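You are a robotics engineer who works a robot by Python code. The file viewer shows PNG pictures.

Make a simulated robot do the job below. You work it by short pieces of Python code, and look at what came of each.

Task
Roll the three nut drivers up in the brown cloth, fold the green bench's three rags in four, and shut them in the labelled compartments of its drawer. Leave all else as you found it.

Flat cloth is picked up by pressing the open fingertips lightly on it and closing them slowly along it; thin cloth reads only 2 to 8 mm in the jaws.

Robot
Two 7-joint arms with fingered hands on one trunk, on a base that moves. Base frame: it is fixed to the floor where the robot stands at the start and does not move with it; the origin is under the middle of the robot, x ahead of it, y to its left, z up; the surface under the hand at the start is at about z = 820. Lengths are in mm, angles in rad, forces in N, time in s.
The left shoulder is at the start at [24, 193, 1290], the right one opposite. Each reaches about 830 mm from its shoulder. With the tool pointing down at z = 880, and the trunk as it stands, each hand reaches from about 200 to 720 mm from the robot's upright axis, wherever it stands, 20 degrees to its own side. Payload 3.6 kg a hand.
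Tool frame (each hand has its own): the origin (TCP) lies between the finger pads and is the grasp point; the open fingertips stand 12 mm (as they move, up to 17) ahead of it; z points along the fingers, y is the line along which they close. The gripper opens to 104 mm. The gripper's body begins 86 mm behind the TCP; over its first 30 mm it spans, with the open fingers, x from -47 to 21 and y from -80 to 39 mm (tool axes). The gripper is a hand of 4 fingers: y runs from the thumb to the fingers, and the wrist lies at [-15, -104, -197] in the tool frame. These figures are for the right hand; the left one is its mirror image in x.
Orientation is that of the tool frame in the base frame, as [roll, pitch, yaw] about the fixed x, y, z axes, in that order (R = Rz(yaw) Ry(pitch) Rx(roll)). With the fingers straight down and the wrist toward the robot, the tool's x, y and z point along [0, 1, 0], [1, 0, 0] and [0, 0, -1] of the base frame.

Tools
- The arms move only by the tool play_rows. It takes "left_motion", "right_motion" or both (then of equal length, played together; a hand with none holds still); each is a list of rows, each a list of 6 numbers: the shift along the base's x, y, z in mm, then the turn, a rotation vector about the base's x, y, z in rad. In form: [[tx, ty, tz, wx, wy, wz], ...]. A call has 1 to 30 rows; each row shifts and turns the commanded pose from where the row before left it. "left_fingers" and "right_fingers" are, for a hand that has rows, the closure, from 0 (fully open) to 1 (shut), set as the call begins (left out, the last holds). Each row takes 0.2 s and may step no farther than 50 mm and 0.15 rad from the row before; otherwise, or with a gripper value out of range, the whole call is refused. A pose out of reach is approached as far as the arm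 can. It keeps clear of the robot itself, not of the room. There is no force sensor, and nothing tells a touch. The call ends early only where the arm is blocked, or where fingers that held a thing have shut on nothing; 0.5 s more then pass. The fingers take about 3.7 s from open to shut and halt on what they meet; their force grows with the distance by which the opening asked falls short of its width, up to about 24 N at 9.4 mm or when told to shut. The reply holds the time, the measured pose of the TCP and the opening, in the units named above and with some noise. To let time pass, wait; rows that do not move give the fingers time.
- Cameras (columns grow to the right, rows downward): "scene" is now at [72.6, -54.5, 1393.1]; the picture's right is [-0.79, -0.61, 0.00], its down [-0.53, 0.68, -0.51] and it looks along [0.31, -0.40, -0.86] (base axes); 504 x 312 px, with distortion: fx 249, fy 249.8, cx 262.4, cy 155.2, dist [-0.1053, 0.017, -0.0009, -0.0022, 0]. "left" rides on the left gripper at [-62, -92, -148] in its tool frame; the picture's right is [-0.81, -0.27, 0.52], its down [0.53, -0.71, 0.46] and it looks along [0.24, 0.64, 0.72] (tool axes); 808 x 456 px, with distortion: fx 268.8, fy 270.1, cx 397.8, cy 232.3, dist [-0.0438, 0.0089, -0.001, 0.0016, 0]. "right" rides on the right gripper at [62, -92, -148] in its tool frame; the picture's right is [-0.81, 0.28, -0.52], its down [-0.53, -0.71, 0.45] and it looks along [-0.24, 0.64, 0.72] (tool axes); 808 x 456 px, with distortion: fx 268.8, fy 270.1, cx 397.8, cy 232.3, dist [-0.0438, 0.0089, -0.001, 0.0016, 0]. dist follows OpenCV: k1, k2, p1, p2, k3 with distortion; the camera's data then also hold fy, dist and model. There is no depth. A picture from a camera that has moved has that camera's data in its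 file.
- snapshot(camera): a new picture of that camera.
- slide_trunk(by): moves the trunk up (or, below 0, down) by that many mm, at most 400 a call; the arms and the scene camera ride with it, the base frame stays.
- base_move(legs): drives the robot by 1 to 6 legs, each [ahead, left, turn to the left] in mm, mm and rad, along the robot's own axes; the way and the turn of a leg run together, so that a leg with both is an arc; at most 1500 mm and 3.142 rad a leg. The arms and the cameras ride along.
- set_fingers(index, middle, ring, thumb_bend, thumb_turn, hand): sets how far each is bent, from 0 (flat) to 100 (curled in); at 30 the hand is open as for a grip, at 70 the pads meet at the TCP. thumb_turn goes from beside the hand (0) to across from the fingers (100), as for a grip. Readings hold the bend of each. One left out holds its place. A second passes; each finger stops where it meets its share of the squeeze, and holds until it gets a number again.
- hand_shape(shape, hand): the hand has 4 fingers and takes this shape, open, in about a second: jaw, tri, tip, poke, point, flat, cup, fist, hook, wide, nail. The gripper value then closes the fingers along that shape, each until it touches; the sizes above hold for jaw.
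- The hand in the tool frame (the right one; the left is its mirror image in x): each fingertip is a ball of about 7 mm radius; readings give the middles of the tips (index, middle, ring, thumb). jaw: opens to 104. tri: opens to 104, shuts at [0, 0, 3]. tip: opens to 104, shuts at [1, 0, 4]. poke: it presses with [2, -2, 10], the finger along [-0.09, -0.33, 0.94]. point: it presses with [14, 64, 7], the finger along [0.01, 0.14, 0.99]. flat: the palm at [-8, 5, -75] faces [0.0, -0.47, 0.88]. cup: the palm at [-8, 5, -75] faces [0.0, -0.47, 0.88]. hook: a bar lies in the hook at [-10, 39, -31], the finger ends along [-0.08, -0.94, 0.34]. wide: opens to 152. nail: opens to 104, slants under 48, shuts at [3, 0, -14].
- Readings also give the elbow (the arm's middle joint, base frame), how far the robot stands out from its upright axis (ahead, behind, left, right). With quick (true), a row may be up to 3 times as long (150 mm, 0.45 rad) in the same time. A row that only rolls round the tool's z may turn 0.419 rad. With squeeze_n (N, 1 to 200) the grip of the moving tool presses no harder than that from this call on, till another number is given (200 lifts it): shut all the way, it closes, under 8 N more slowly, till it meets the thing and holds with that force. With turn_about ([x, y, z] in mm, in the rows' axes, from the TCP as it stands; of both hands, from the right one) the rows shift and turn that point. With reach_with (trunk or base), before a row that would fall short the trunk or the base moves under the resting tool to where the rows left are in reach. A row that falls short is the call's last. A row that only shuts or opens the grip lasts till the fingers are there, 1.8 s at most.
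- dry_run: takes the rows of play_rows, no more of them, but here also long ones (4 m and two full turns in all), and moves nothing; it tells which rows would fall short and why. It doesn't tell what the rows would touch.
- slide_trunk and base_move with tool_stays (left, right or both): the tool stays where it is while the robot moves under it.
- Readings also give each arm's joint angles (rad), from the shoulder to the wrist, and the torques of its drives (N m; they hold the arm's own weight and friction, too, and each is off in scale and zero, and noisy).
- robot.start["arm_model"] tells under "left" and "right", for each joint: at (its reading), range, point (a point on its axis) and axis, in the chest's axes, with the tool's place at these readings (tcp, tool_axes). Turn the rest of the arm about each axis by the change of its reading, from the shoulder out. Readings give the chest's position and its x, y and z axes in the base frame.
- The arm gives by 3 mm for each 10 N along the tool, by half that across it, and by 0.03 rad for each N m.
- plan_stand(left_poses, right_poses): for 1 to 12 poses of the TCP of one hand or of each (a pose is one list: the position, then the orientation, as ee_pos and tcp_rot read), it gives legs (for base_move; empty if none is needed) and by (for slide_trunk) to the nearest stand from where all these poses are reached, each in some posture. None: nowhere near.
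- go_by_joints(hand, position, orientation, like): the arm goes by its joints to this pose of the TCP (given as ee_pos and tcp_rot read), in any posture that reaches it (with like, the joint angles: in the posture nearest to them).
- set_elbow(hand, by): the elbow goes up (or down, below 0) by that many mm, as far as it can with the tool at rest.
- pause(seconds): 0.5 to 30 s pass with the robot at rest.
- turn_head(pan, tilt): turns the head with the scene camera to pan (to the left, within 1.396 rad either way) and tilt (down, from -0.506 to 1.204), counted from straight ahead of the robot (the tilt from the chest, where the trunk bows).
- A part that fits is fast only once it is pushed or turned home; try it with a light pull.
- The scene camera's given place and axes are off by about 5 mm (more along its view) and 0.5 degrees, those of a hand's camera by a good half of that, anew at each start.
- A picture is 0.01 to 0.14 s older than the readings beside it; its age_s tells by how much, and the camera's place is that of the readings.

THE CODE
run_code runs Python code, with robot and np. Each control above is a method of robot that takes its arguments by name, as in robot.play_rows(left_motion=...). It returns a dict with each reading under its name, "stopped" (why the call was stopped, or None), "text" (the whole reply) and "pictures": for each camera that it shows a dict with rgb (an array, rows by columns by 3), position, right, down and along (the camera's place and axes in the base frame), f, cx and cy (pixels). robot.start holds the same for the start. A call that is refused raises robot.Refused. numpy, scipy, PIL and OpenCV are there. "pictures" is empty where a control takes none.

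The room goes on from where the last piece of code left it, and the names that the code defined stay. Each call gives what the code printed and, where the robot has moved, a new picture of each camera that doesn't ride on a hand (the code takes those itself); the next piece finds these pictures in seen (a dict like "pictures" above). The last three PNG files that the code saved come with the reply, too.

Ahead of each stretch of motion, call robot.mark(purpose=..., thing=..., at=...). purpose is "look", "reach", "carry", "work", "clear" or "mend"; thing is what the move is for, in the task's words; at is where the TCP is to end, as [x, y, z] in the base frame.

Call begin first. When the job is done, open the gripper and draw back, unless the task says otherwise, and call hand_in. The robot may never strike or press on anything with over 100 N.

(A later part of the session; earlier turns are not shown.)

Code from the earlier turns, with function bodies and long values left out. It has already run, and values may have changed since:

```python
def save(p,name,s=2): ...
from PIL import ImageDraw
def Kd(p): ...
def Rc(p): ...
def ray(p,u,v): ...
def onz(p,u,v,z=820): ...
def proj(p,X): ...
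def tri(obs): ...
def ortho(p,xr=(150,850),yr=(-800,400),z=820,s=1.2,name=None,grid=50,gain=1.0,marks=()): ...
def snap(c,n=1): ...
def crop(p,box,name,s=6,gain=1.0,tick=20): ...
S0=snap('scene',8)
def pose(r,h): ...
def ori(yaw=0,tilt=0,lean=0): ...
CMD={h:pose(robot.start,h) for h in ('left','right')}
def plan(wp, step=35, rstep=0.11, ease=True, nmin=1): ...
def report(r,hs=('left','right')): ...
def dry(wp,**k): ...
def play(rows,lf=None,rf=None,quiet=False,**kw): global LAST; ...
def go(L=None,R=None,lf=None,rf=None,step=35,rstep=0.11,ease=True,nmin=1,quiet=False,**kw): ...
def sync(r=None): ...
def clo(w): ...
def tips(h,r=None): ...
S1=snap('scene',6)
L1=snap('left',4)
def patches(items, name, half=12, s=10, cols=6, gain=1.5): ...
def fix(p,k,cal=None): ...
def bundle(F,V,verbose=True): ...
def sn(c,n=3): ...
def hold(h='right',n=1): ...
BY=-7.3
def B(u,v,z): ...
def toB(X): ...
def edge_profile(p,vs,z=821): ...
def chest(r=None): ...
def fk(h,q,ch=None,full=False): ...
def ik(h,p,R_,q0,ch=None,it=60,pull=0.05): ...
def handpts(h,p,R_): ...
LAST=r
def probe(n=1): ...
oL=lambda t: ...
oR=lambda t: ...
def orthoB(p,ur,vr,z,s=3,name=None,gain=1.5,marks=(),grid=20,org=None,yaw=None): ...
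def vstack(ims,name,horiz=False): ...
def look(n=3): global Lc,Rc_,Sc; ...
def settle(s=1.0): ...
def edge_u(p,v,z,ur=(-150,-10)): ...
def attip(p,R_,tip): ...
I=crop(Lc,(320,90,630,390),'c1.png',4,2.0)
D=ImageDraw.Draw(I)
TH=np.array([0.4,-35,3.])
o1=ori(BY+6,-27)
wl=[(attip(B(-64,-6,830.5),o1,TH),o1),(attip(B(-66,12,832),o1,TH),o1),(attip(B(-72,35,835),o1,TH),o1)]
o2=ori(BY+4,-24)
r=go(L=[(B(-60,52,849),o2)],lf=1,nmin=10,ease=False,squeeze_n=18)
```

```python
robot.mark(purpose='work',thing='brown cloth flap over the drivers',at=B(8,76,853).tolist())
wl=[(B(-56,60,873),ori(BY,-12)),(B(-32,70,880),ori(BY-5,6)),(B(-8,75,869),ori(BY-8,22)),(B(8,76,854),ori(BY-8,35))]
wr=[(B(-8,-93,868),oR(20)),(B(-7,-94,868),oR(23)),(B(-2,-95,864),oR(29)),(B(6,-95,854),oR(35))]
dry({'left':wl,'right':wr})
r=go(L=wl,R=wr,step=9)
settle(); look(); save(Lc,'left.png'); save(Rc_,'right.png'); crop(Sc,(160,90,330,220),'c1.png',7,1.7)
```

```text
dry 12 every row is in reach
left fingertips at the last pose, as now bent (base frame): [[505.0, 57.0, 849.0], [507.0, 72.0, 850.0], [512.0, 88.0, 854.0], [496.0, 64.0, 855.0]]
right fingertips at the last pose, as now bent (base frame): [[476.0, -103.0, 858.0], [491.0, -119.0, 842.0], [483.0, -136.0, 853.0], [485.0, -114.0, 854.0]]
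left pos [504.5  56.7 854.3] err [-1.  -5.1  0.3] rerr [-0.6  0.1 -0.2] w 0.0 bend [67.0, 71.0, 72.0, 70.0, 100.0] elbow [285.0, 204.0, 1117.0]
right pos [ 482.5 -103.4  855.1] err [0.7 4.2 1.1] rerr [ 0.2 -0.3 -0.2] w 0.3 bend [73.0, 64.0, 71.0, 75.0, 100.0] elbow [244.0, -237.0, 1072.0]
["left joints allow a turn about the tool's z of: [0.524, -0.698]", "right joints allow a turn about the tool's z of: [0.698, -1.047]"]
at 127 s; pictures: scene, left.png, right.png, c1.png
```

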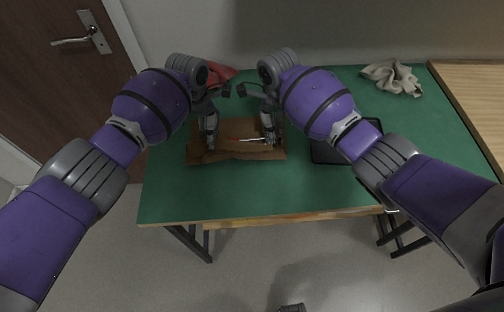

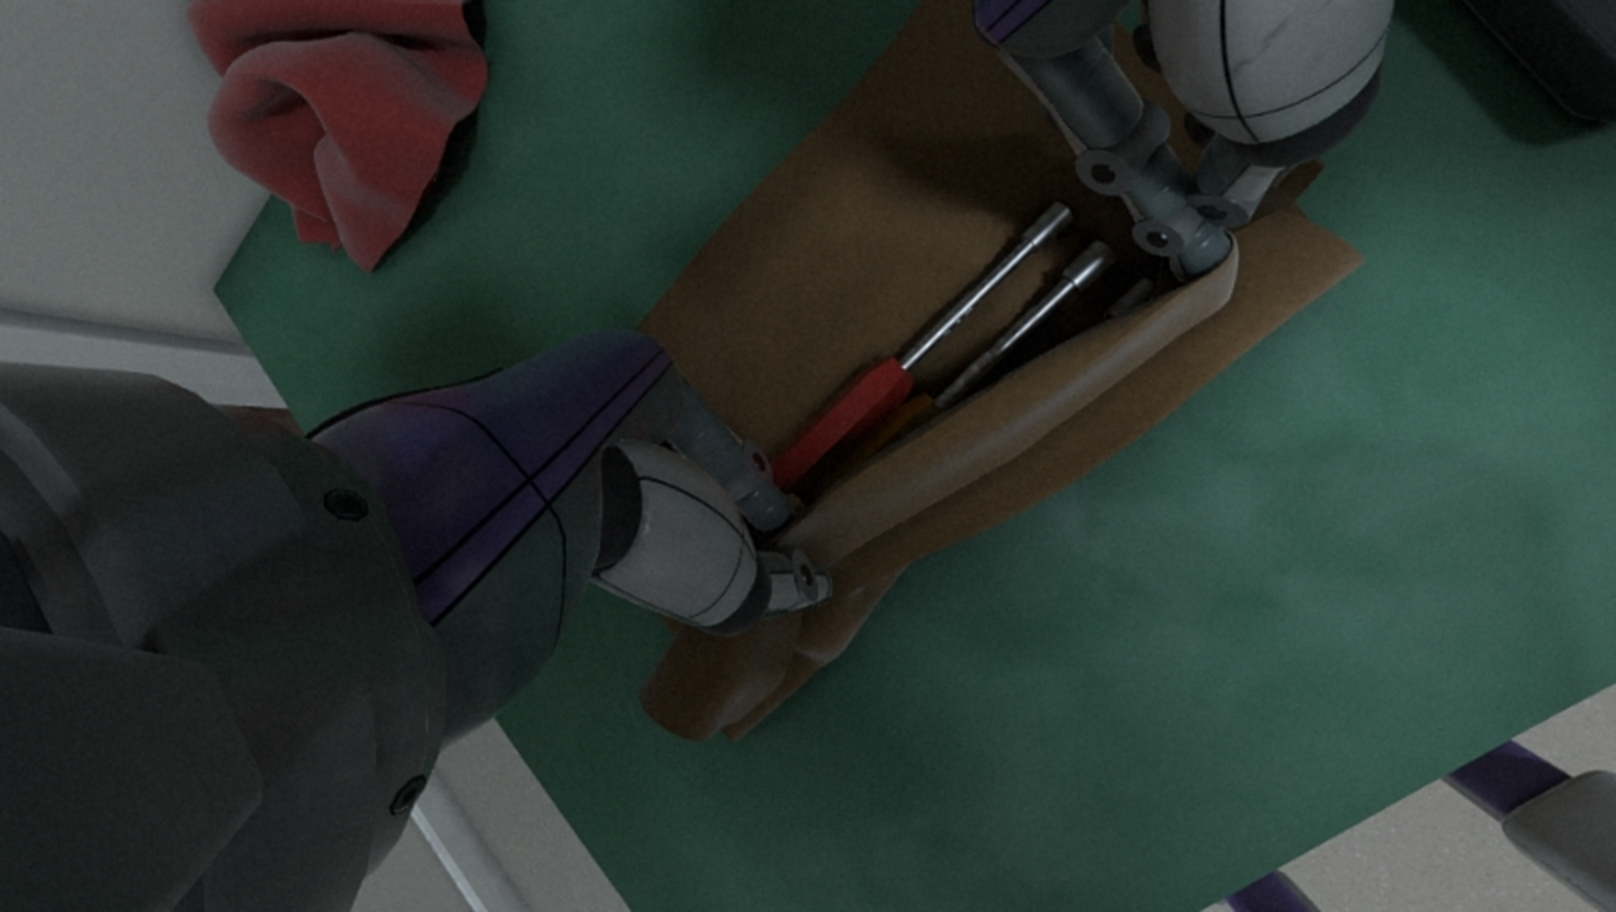

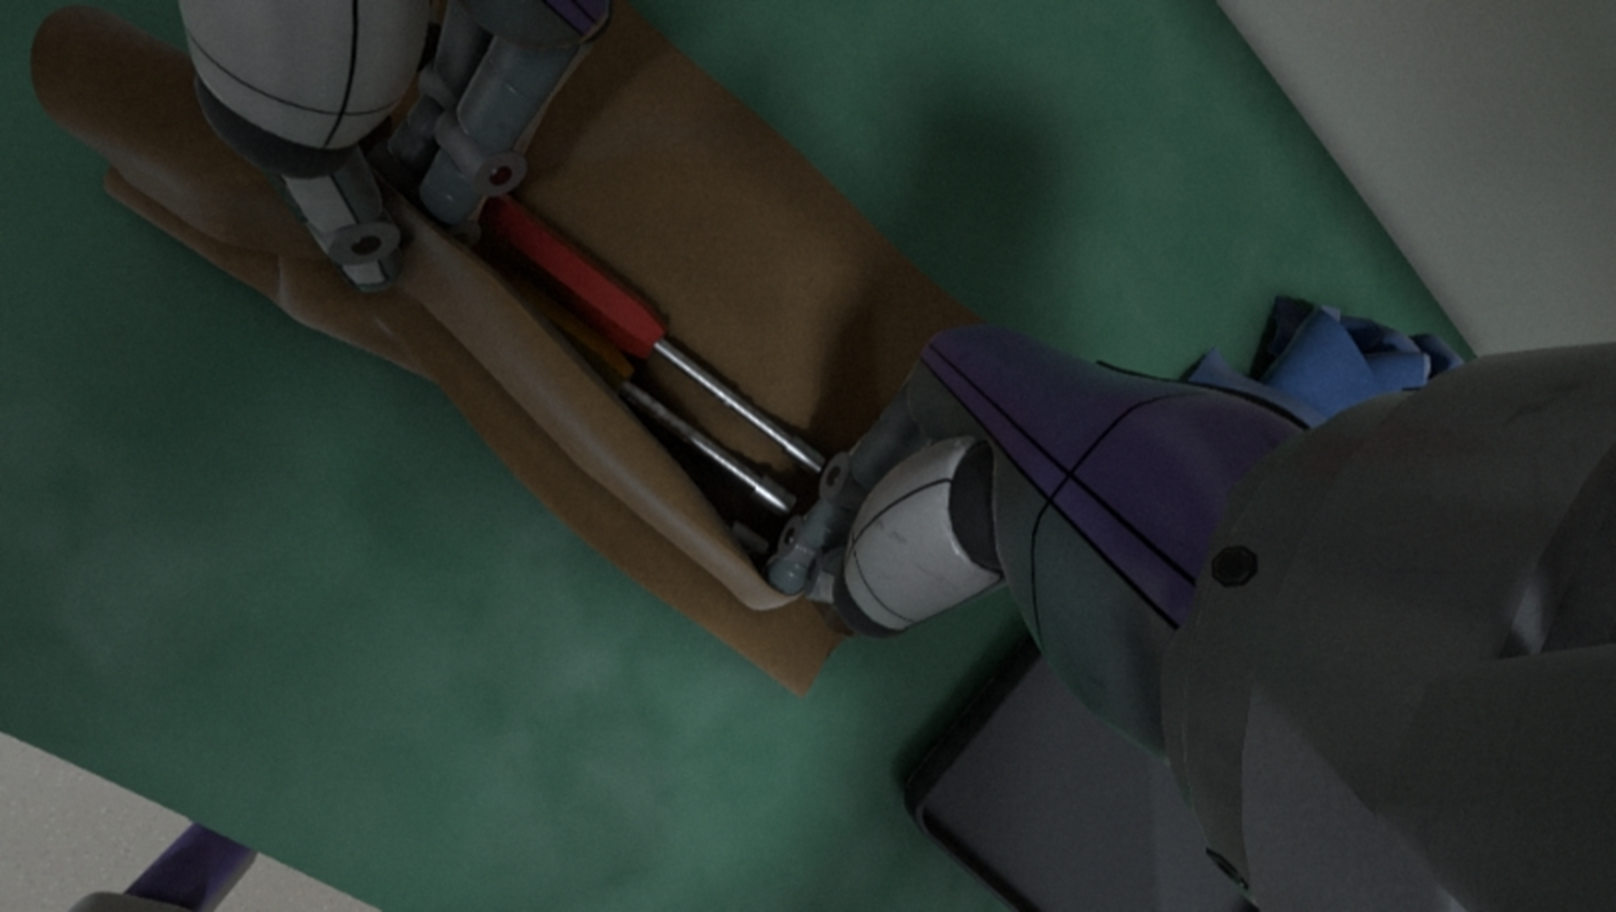

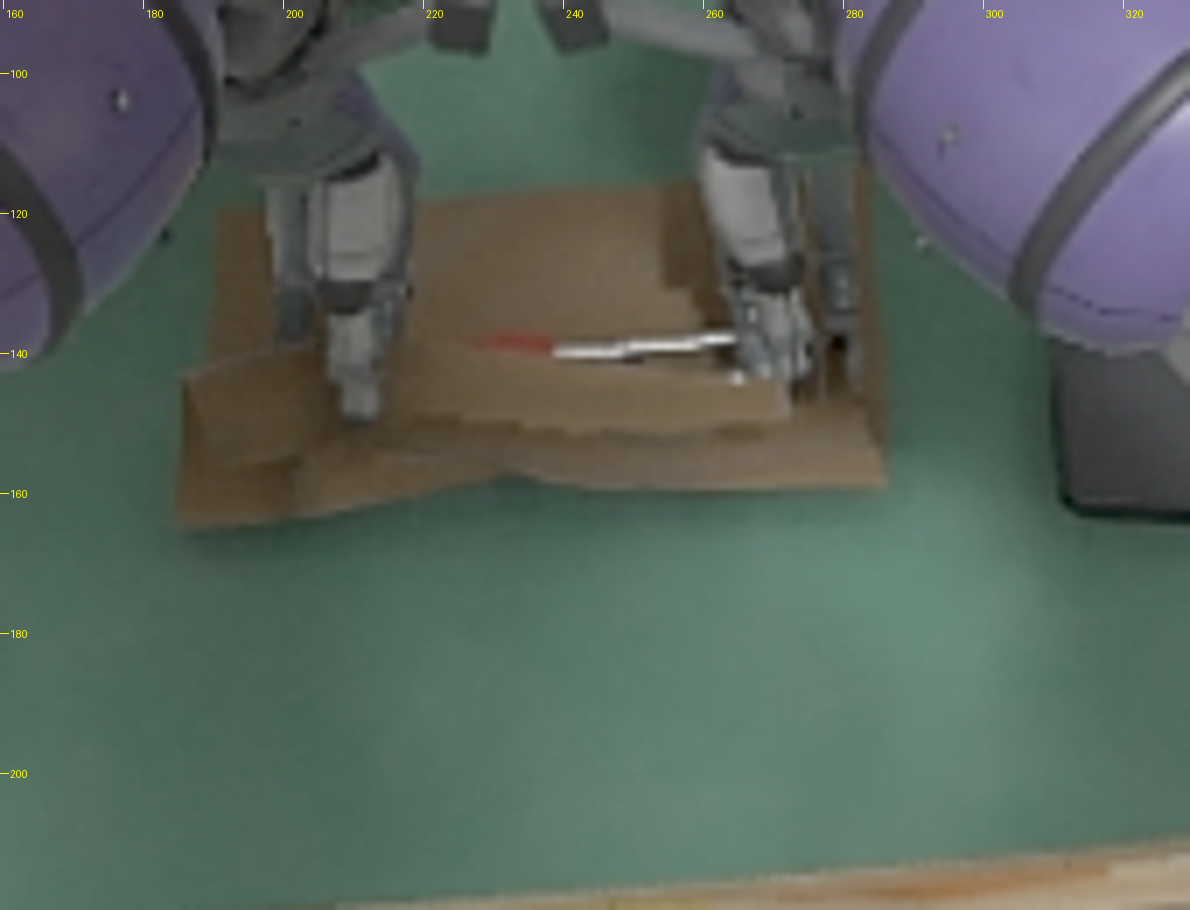

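```python
r=go(L=[(B(8,69,854),ori(BY-10,35))],R=[(B(6,-89,854),ori(BY+8,35))],nmin=2)
look(4); vstack([orthoB(p,(-70,160),(-170,170),832,2.3) for p in (Lc,Rc_)],'c1.png')
print(toB(tips('left')).round(),toB(tips('right')).round())
```

```text
left pos [504.8  53.1 853.8] err [ 0.2 -1.7 -0.2] rerr [-0.1  0.  -0.2] w 0.0 bend [67.0, 71.0, 72.0, 70.0, 100.0] elbow [286.0, 199.0, 1118.0]
right pos [ 482.7 -101.5  854.4] err [0.2 0.1 0.4] rerr [-0.2  0.1 -0. ] w 0.3 bend [73.0, 64.0, 71.0, 75.0, 100.0] elbow [247.0, -234.0, 1074.0]
["left joints allow a turn about the tool's z of: [0.524, -0.524]", "right joints allow a turn about the tool's z of: [0.524, -1.047]"]
[[  8.  60. 847.]
 [  8.  79. 850.]
 [ 13.  94. 854.]
 [  1.  66. 856.]] [[   0.  -85.  859.]
 [  18.  -98.  843.]
 [  12. -116.  853.]
 [  11.  -94.  855.]]
at 130 s; pictures: scene, c1.png
```

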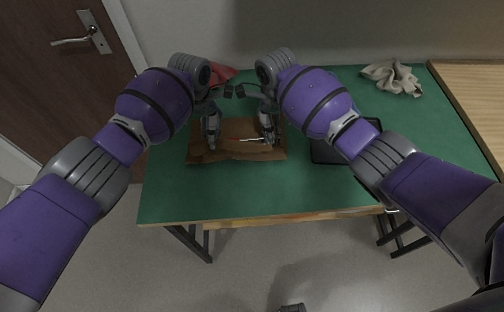

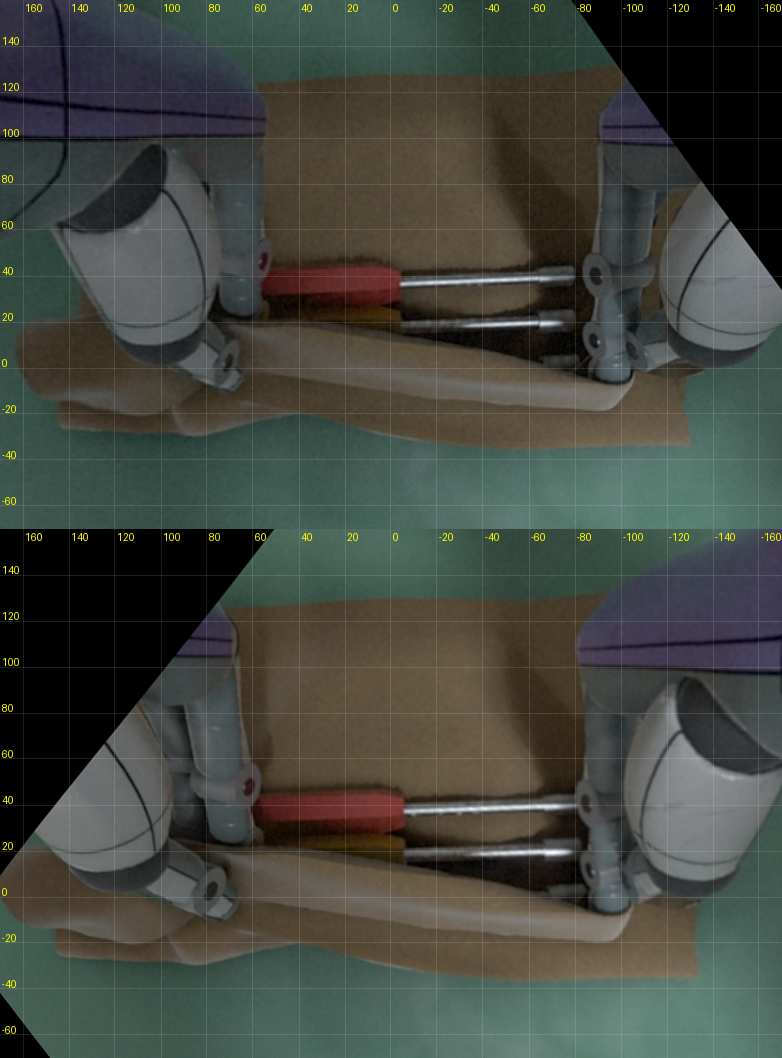

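```python
def ps(p,R_): return [float(x) for x in p]+[float(x) for x in R_.as_euler('xyz')]
for t in (25,35,45):
    r=robot.plan_stand(left_poses=[ps(B(62,69,842),ori(BY-10,t)),ps(B(20,69,842),ori(BY-10,t))],right_poses=[ps(B(62,-89,848),ori(BY+8,t))]); print(t,r['text'] if isinstance(r,dict) else r)
for P_ in ([790,40,860],[700,-620,860],[680,-330,860]):
    r=robot.plan_stand(**{('left_poses' if P_[1]>-100 else 'right_poses'):[ps(P_,ori(-7))]}); print(P_,r['text'] if isinstance(r,dict) else r)
print(LAST['left_joint angles'],LAST['right_joint angles'])
```

```text
25 legs: []
by: -200.0
35 legs: [[75.0, 0.0, 0.0]]
by: -100.0
45 legs: [[150.0, 0.0, 0.0]]
by: -100.0
[790, 40, 860] legs: [[150.0, 0.0, 0.0]]
by: -200.0
[700, -620, 860] legs: [[150.0, -150.0, 0.0]]
by: -100.0
[680, -330, 860] legs: [[75.0, 0.0, 0.0]]
by: -100.0
[1.159, 0.098, -0.958, 0.848, 0.759, -1.459, 0.278] [0.948, 0.188, -0.642, 1.133, 0.518, -1.637, 0.457]
at 130 s; pictures: scene
```

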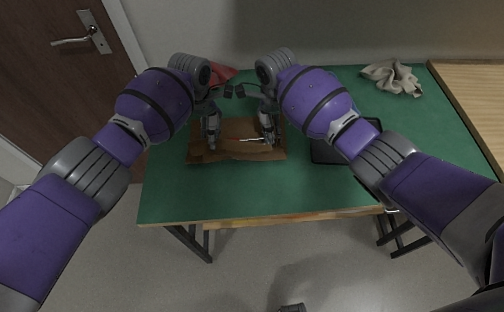

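```python
S1f=fix(S1,'S'); L1f=fix(L1,'L'); S0f=fix(S0,'S')
print('leg FL foot',onz(S1f,210,262,0),onz(S1f,206,261,0),onz(S0f,183,303,0))
print('leg FR foot',onz(S1f,378,245,0),onz(S1f,392,257,0))
print('toes',onz(L1f,733,358,20),onz(L1f,690,420,20))
print('bench edge',[onz(S1f,u,v,820).round() for u,v in ((135.5,224),(250,217),(380,205),(165,76),(424,63))])
crop(S1f,(120,190,504,312),'c1.png',4,1.7)
print('knee/hip at bottom of scene picture',ray(S1f,292,305),S1f['position'])
```

```text
leg FL foot [378.39544009 230.77330209   0.        ] [387.39083813 251.55817876   0.        ] [378.09871731 222.70173961   0.        ]
leg FR foot [ 275.8123264  -693.87716162    0.        ] [ 196.02857209 -745.4566634     0.        ]
toes [ 89.87913502 -92.58959238  20.        ] [ 91.07392479 105.69120218  20.        ]
bench edge [array([334., 262., 820.]), array([301., -16., 820.]), array([ 264., -340.,  820.]), array([870., 200., 820.]), array([ 763., -784.,  820.])]
knee/hip at bottom of scene picture [-0.0052867  -0.09814354 -0.99515823] [ 100.0264292   -11.14633064 1399.51116028]
at 130 s; pictures: c1.png
```

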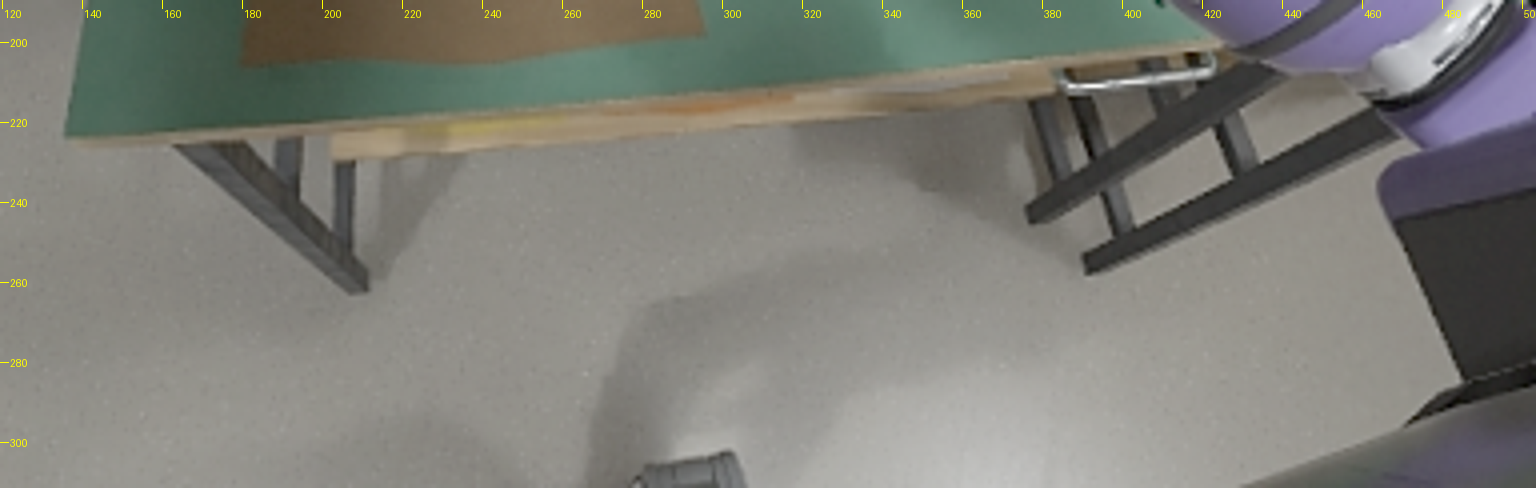

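```python
robot.mark(purpose='work',thing='brown cloth flap over the drivers',at=B(60,68,843).tolist())
r=go(L=[(B(12,66,860),ori(BY-10,35))],R=[(B(10,-88,860),ori(BY+8,35))],nmin=2,quiet=True)
r=robot.base_move(legs=[[110,0,0]],tool_stays='both'); LAST=r; report(r); print(r['robot x, y, heading'],r['chest position'],r['left_joint angles'],r['right_joint angles'])
```

```text
left pos [506.4  50.1 859.6] err [-1.8 -1.2 -0.4] rerr [-0.2  0.1 -0. ] w 0.0 bend [67.0, 71.0, 72.0, 70.0, 100.0] elbow [341.0, 269.0, 1069.0]
right pos [ 484.1 -101.7  859.8] err [-2.5 -0.5 -0.2] rerr [0.1 0.1 0.2] w 0.3 bend [73.0, 64.0, 71.0, 75.0, 100.0] elbow [281.0, -282.0, 1029.0]
[108.4, 2.2, -0.005] [112.8, -0.0, 1294.2] [0.927, 0.326, -0.986, 1.52, 0.73, -1.655, 0.588] [0.665, 0.347, -0.642, 1.7, 0.527, -1.813, 0.656]
at 134 s; pictures: scene
```

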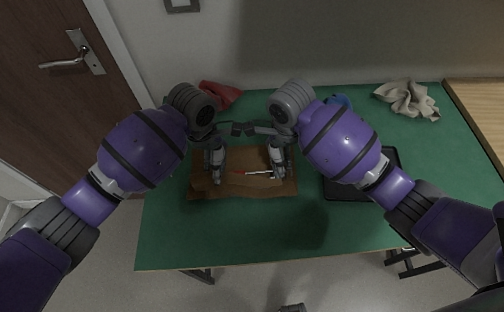

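```python
sync(); CMD['left']=(CMD['left'][0]+[0,1,0],CMD['left'][1])
oL=lambda t:ori(BY-4,t,-7); oR=lambda t:ori(BY+3,t,7)
def gap(pl,rl,pr,rr):
    a=handpts('left',pl,rl); b=handpts('right',pr,rr); d=np.linalg.norm(a[:,None]-b[None],axis=2); return d.min().round(),np.linalg.norm(a[6]-b[6]).round()
print(gap(*CMD['left'],*CMD['right']))
wl=[(B(40,66,865),oL(40)),(B(62,66,858),oL(45)),(B(67,66,842),oL(48))]
wr=[(B(38,-88,865),oR(40)),(B(61,-88,860),oR(45)),(B(67,-88,848),oR(48))]
print([gap(*a,*b) for a,b in zip(wl,wr)])
r=dry({'left':wl+[(B(24,66,841),oL(48))],'right':wr+[(B(24,-88,848),oR(48))]})
```

```text
(np.float64(11.0), np.float64(30.0))
[(np.float64(20.0), np.float64(64.0)), (np.float64(18.0), np.float64(62.0)), (np.float64(17.0), np.float64(61.0))]
dry 6 every row is in reach
left fingertips at the last pose, as now bent (base frame): [[519.0, 42.0, 834.0], [519.0, 60.0, 837.0], [523.0, 77.0, 839.0], [513.0, 47.0, 844.0]]
right fingertips at the last pose, as now bent (base frame): [[497.0, -98.0, 853.0], [506.0, -114.0, 833.0], [497.0, -131.0, 844.0], [503.0, -109.0, 846.0]]
at 134 s; pictures: scene
```

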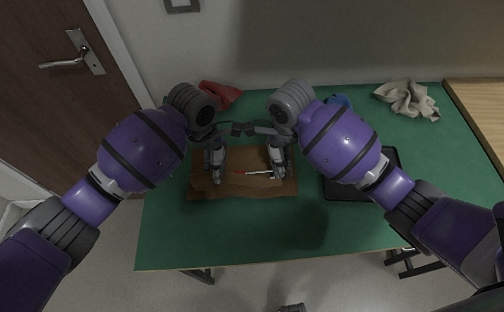

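```python
r=go(L=wl,R=wr,step=10,rstep=0.07)
settle(); look(); save(Lc,'left.png'); save(Rc_,'right.png'); crop(Sc,(170,110,330,220),'c1.png',8,1.7)
```

```text
left pos [563.5  42.4 843.6] err [ 0.8 -2.   1.6] rerr [-0.3 -0.4  0. ] w 0.0 bend [67.0, 72.0, 72.0, 70.0, 100.0] elbow [389.0, 193.0, 1109.0]
right pos [ 543.3 -108.7  848.9] err [ 0.1 -0.3  0.9] rerr [-0.2  0.2 -0.2] w 0.0 bend [73.0, 64.0, 71.0, 75.0, 100.0] elbow [341.0, -245.0, 1062.0]
["left joints allow a turn about the tool's z of: [0.524, -0.698]", "right joints allow a turn about the tool's z of: [1.047, -1.047]"]
at 139 s; pictures: scene, left.png, right.png, c1.png
```

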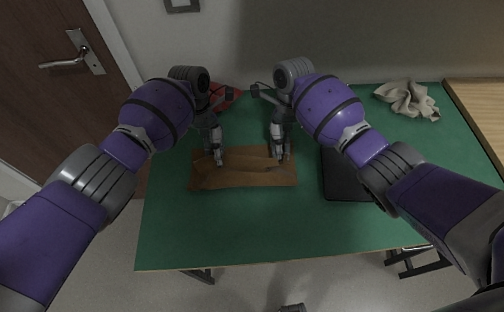

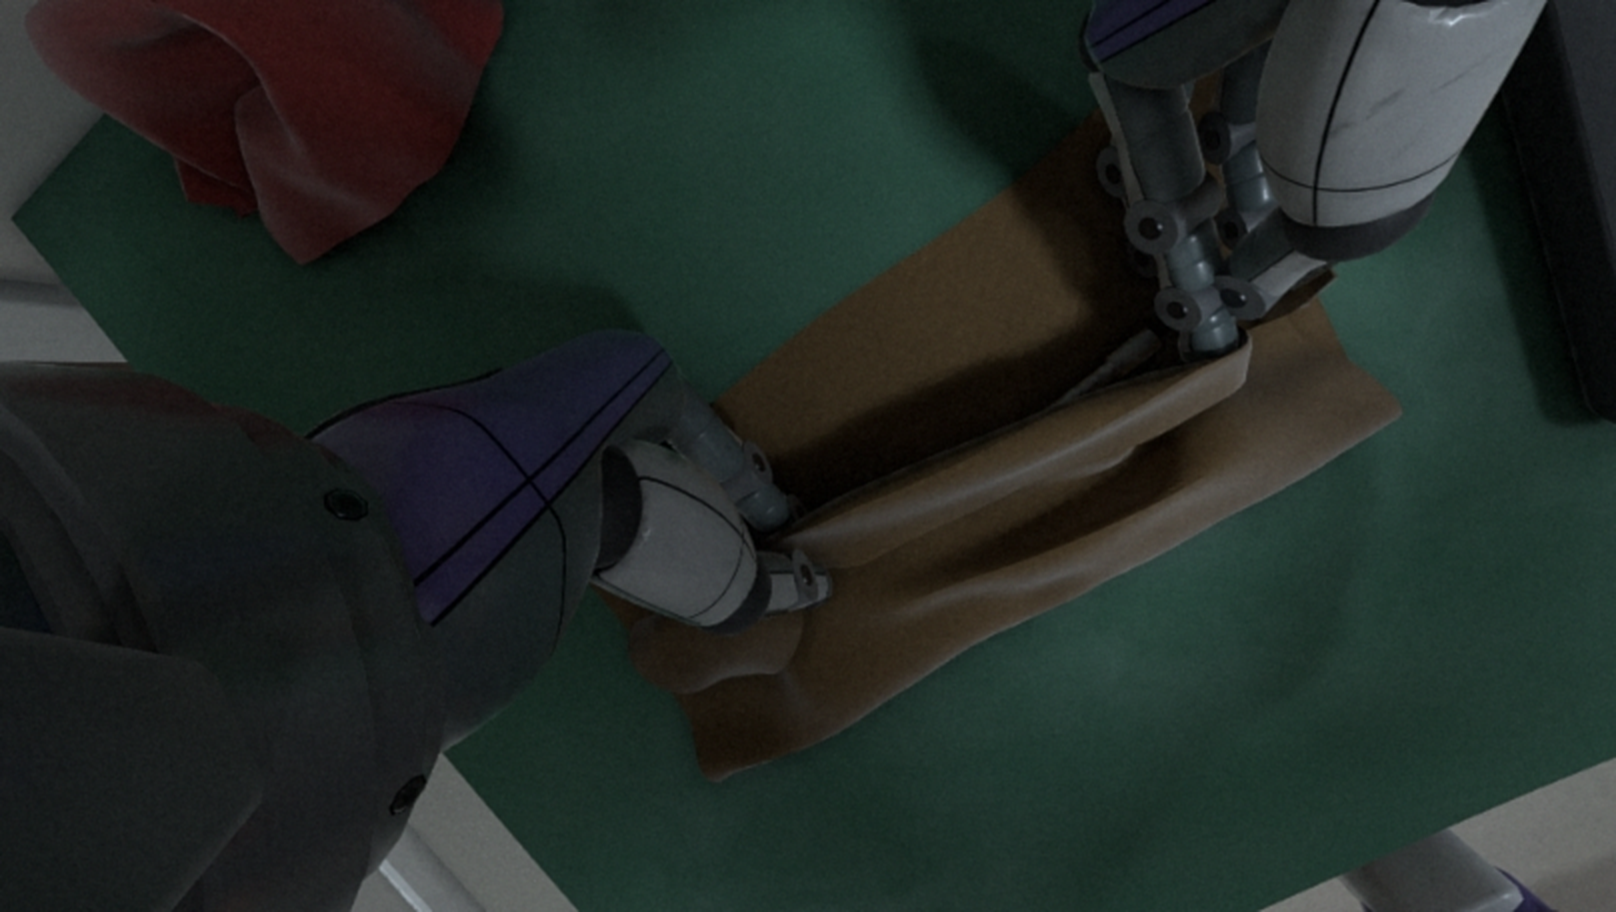

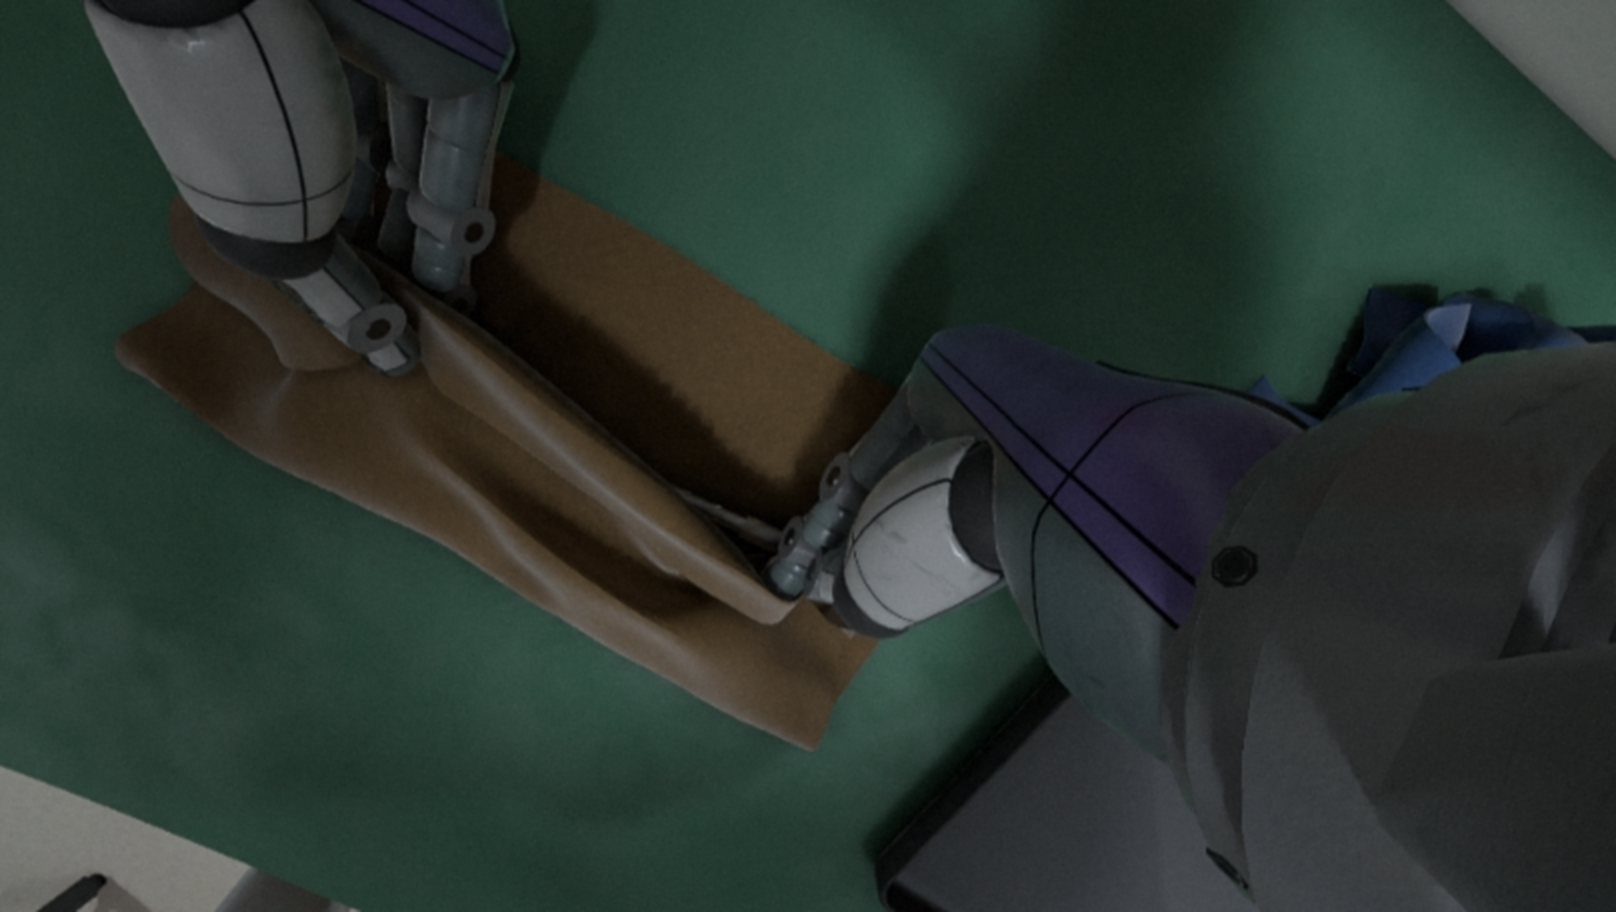

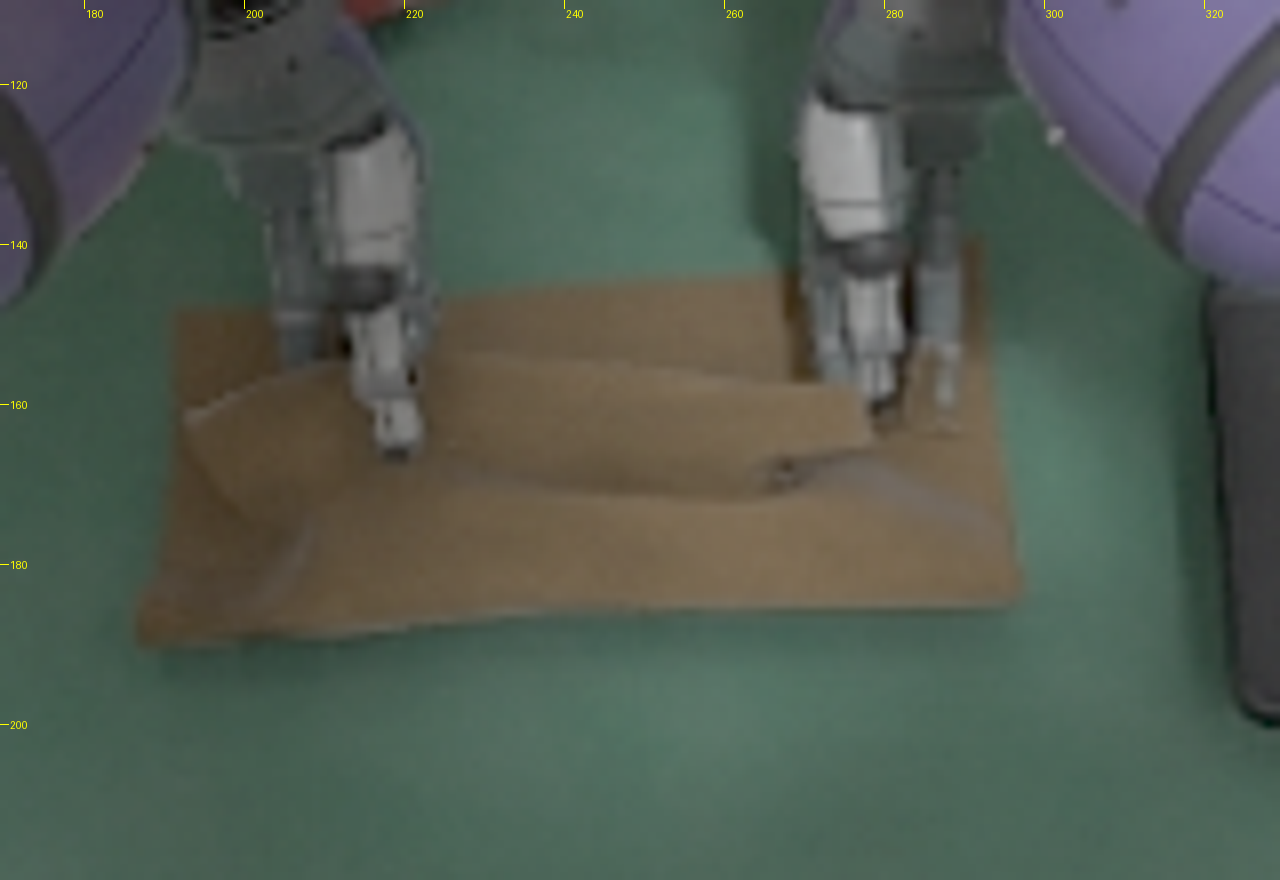

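```python
look(6); vstack([orthoB(p,(-50,160),(-170,170),832,2.6,gain=2.2) for p in (Lc,Rc_)],'c1.png')
print(toB(tips('left')).round(),toB(tips('right')).round())
crop(Lc,(380,130,660,340),'c2.png',5,2.4)
```

```text
[[ 68.  57. 836.]
 [ 64.  75. 841.]
 [ 67.  91. 841.]
 [ 61.  62. 847.]] [[  62.  -84.  856.]
 [  74.  -98.  834.]
 [  68. -116.  845.]
 [  71.  -94.  848.]]
at 145 s; pictures: c1.png, c2.png
```

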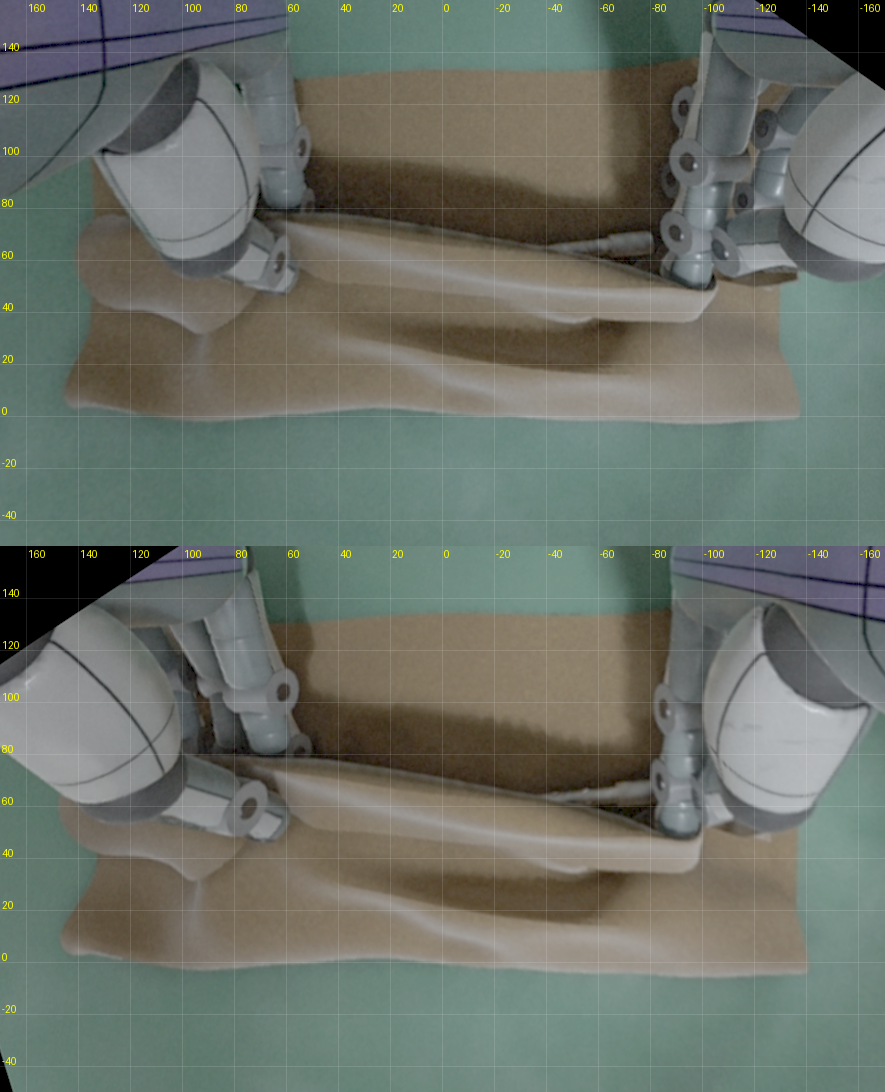

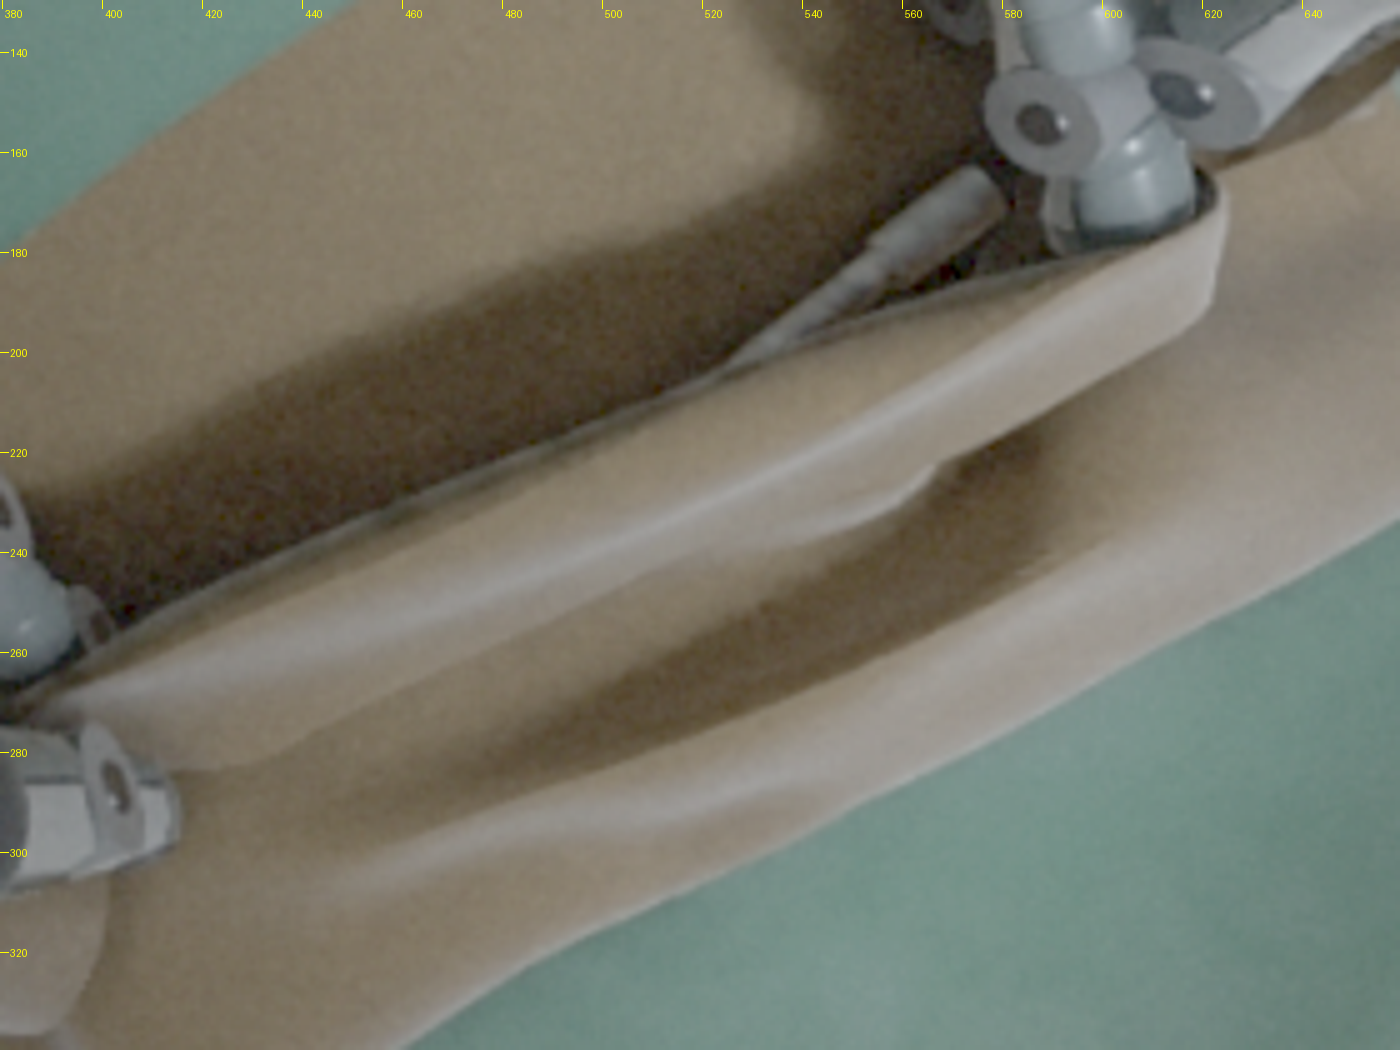

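```python
robot.mark(purpose='work',thing='drivers drawn back into the brown cloth',at=B(27,63,842.5).tolist())
r=go(L=[(B(27,63,842.5),oL(46))],R=[(B(27,-87,849),oR(46))],step=5)
settle(); look(5); vstack([orthoB(p,(-70,150),(-170,170),832,2.6,gain=2.2) for p in (Lc,Rc_)],'c1.png'); save(Lc,'left.png')
```

```text
left pos [525.7  43.3 846.2] err [ 3.  -3.2  3.7] rerr [-0.3 -0.4 -0. ] w 0.0 bend [69.0, 72.0, 72.0, 70.0, 100.0] elbow [360.0, 233.0, 1077.0]
right pos [ 504.2 -102.4  848.3] err [ 0.6 -0.1 -0.7] rerr [ 0.   0.1 -0.2] w 0.3 bend [73.0, 64.0, 71.0, 75.0, 100.0] elbow [304.0, -262.0, 1036.0]
["left joints allow a turn about the tool's z of: [1.047, -1.047]", "right joints allow a turn about the tool's z of: [1.396, -1.571]"]
at 148 s; pictures: scene, c1.png, left.png
```

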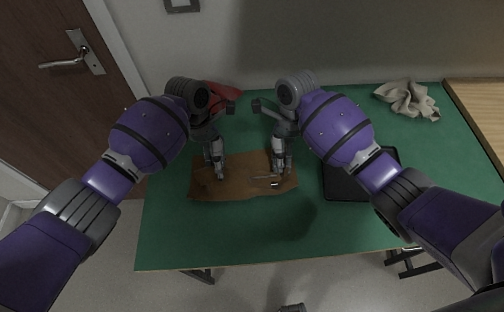

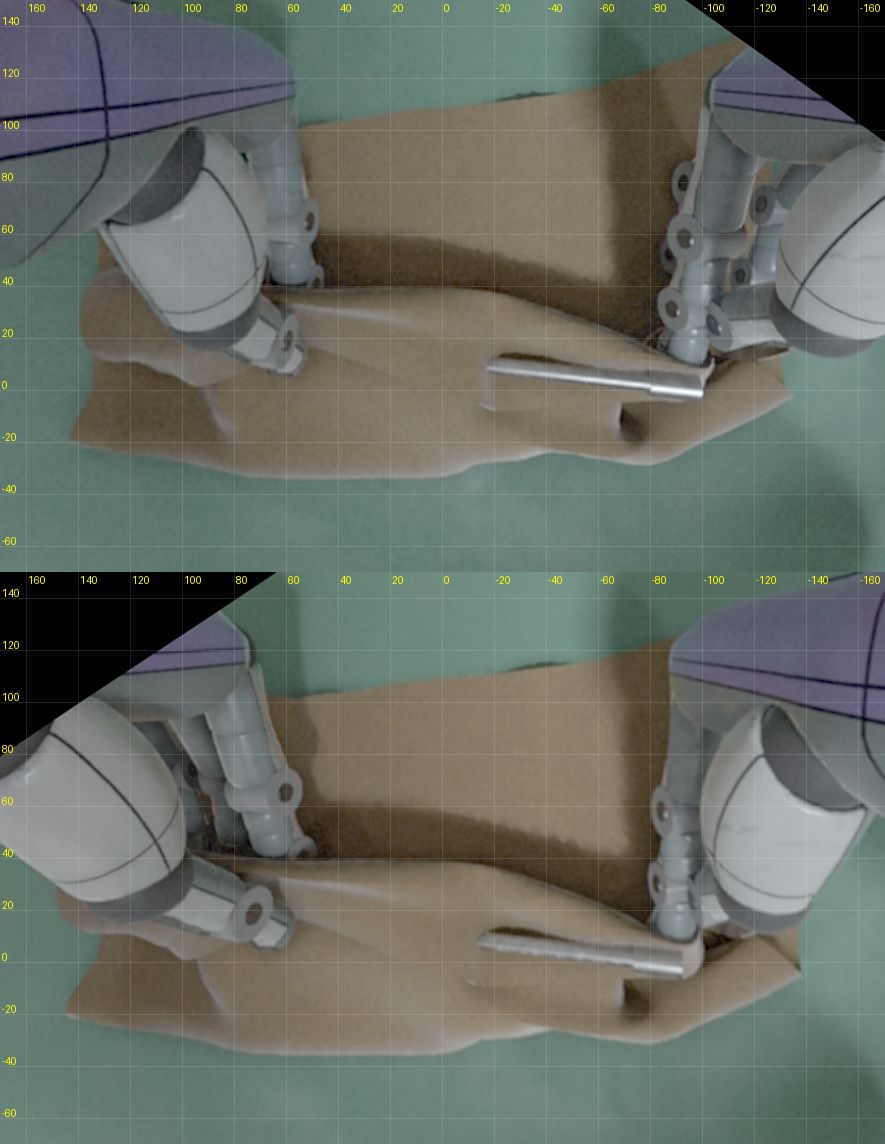

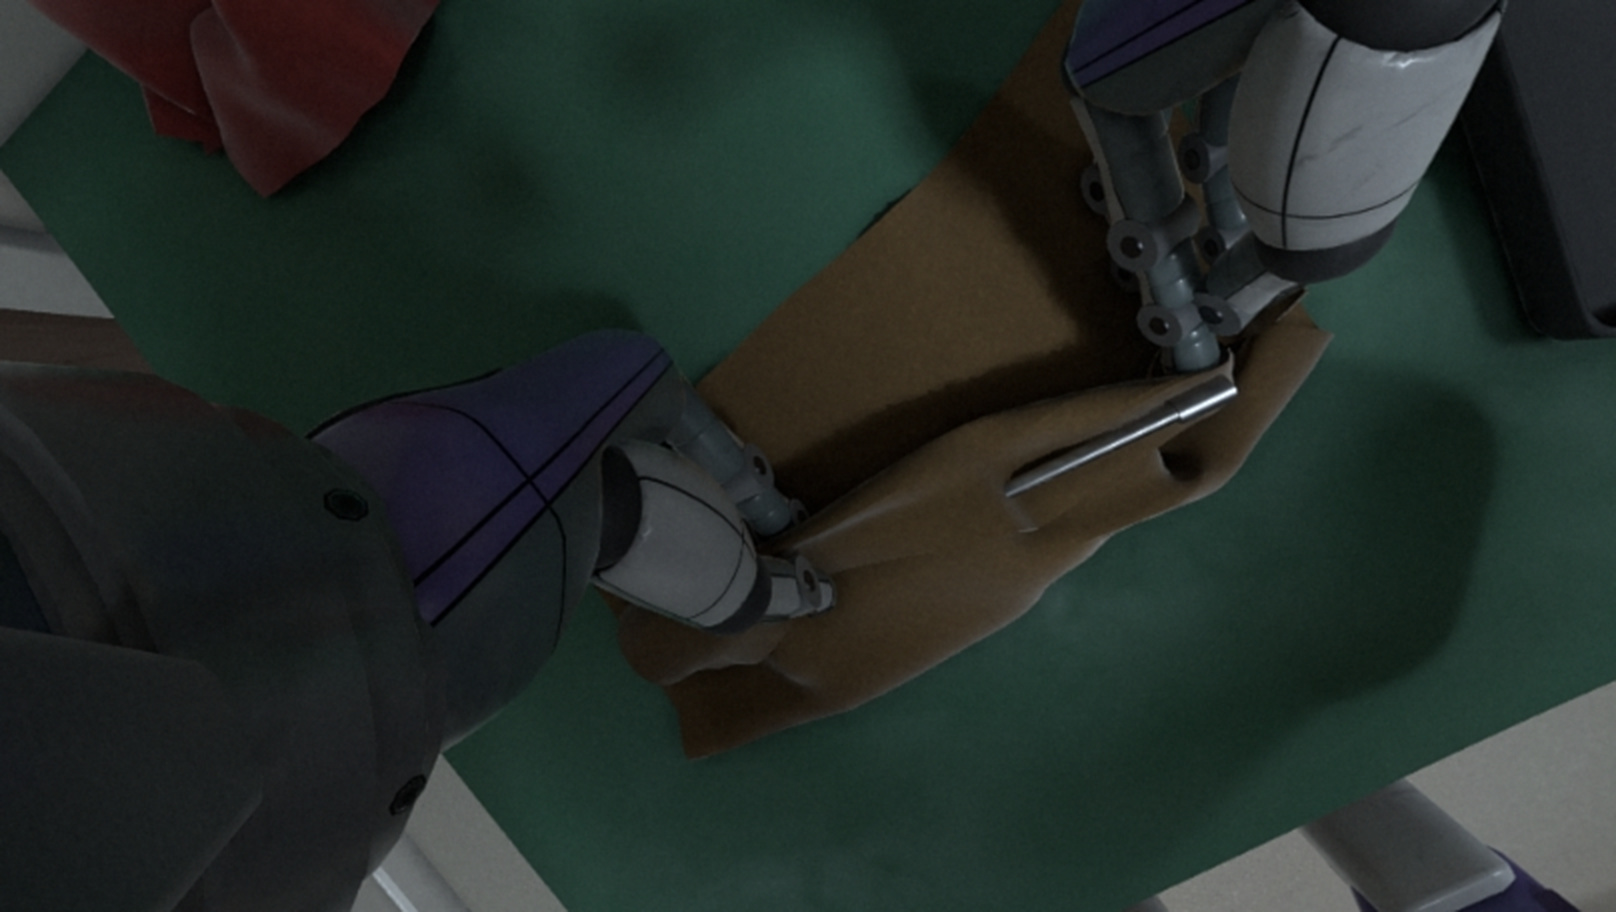

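```python
look(8); crop(Lc,(400,120,680,330),'c2.png',5,2.2); crop(Rc_,(170,150,450,360),'c1.png',5,2.2); crop(Sc,(180,135,310,215),'c3.png',10,1.8)
print(toB(tips('left')).round(),toB(tips('right')).round())
```

```text
[[ 30.  53. 842.]
 [ 27.  72. 845.]
 [ 29.  87. 844.]
 [ 21.  57. 851.]] [[  22.  -83.  855.]
 [  35.  -97.  834.]
 [  28. -114.  844.]
 [  31.  -92.  846.]]
at 148 s; pictures: c2.png, c1.png, c3.png
```

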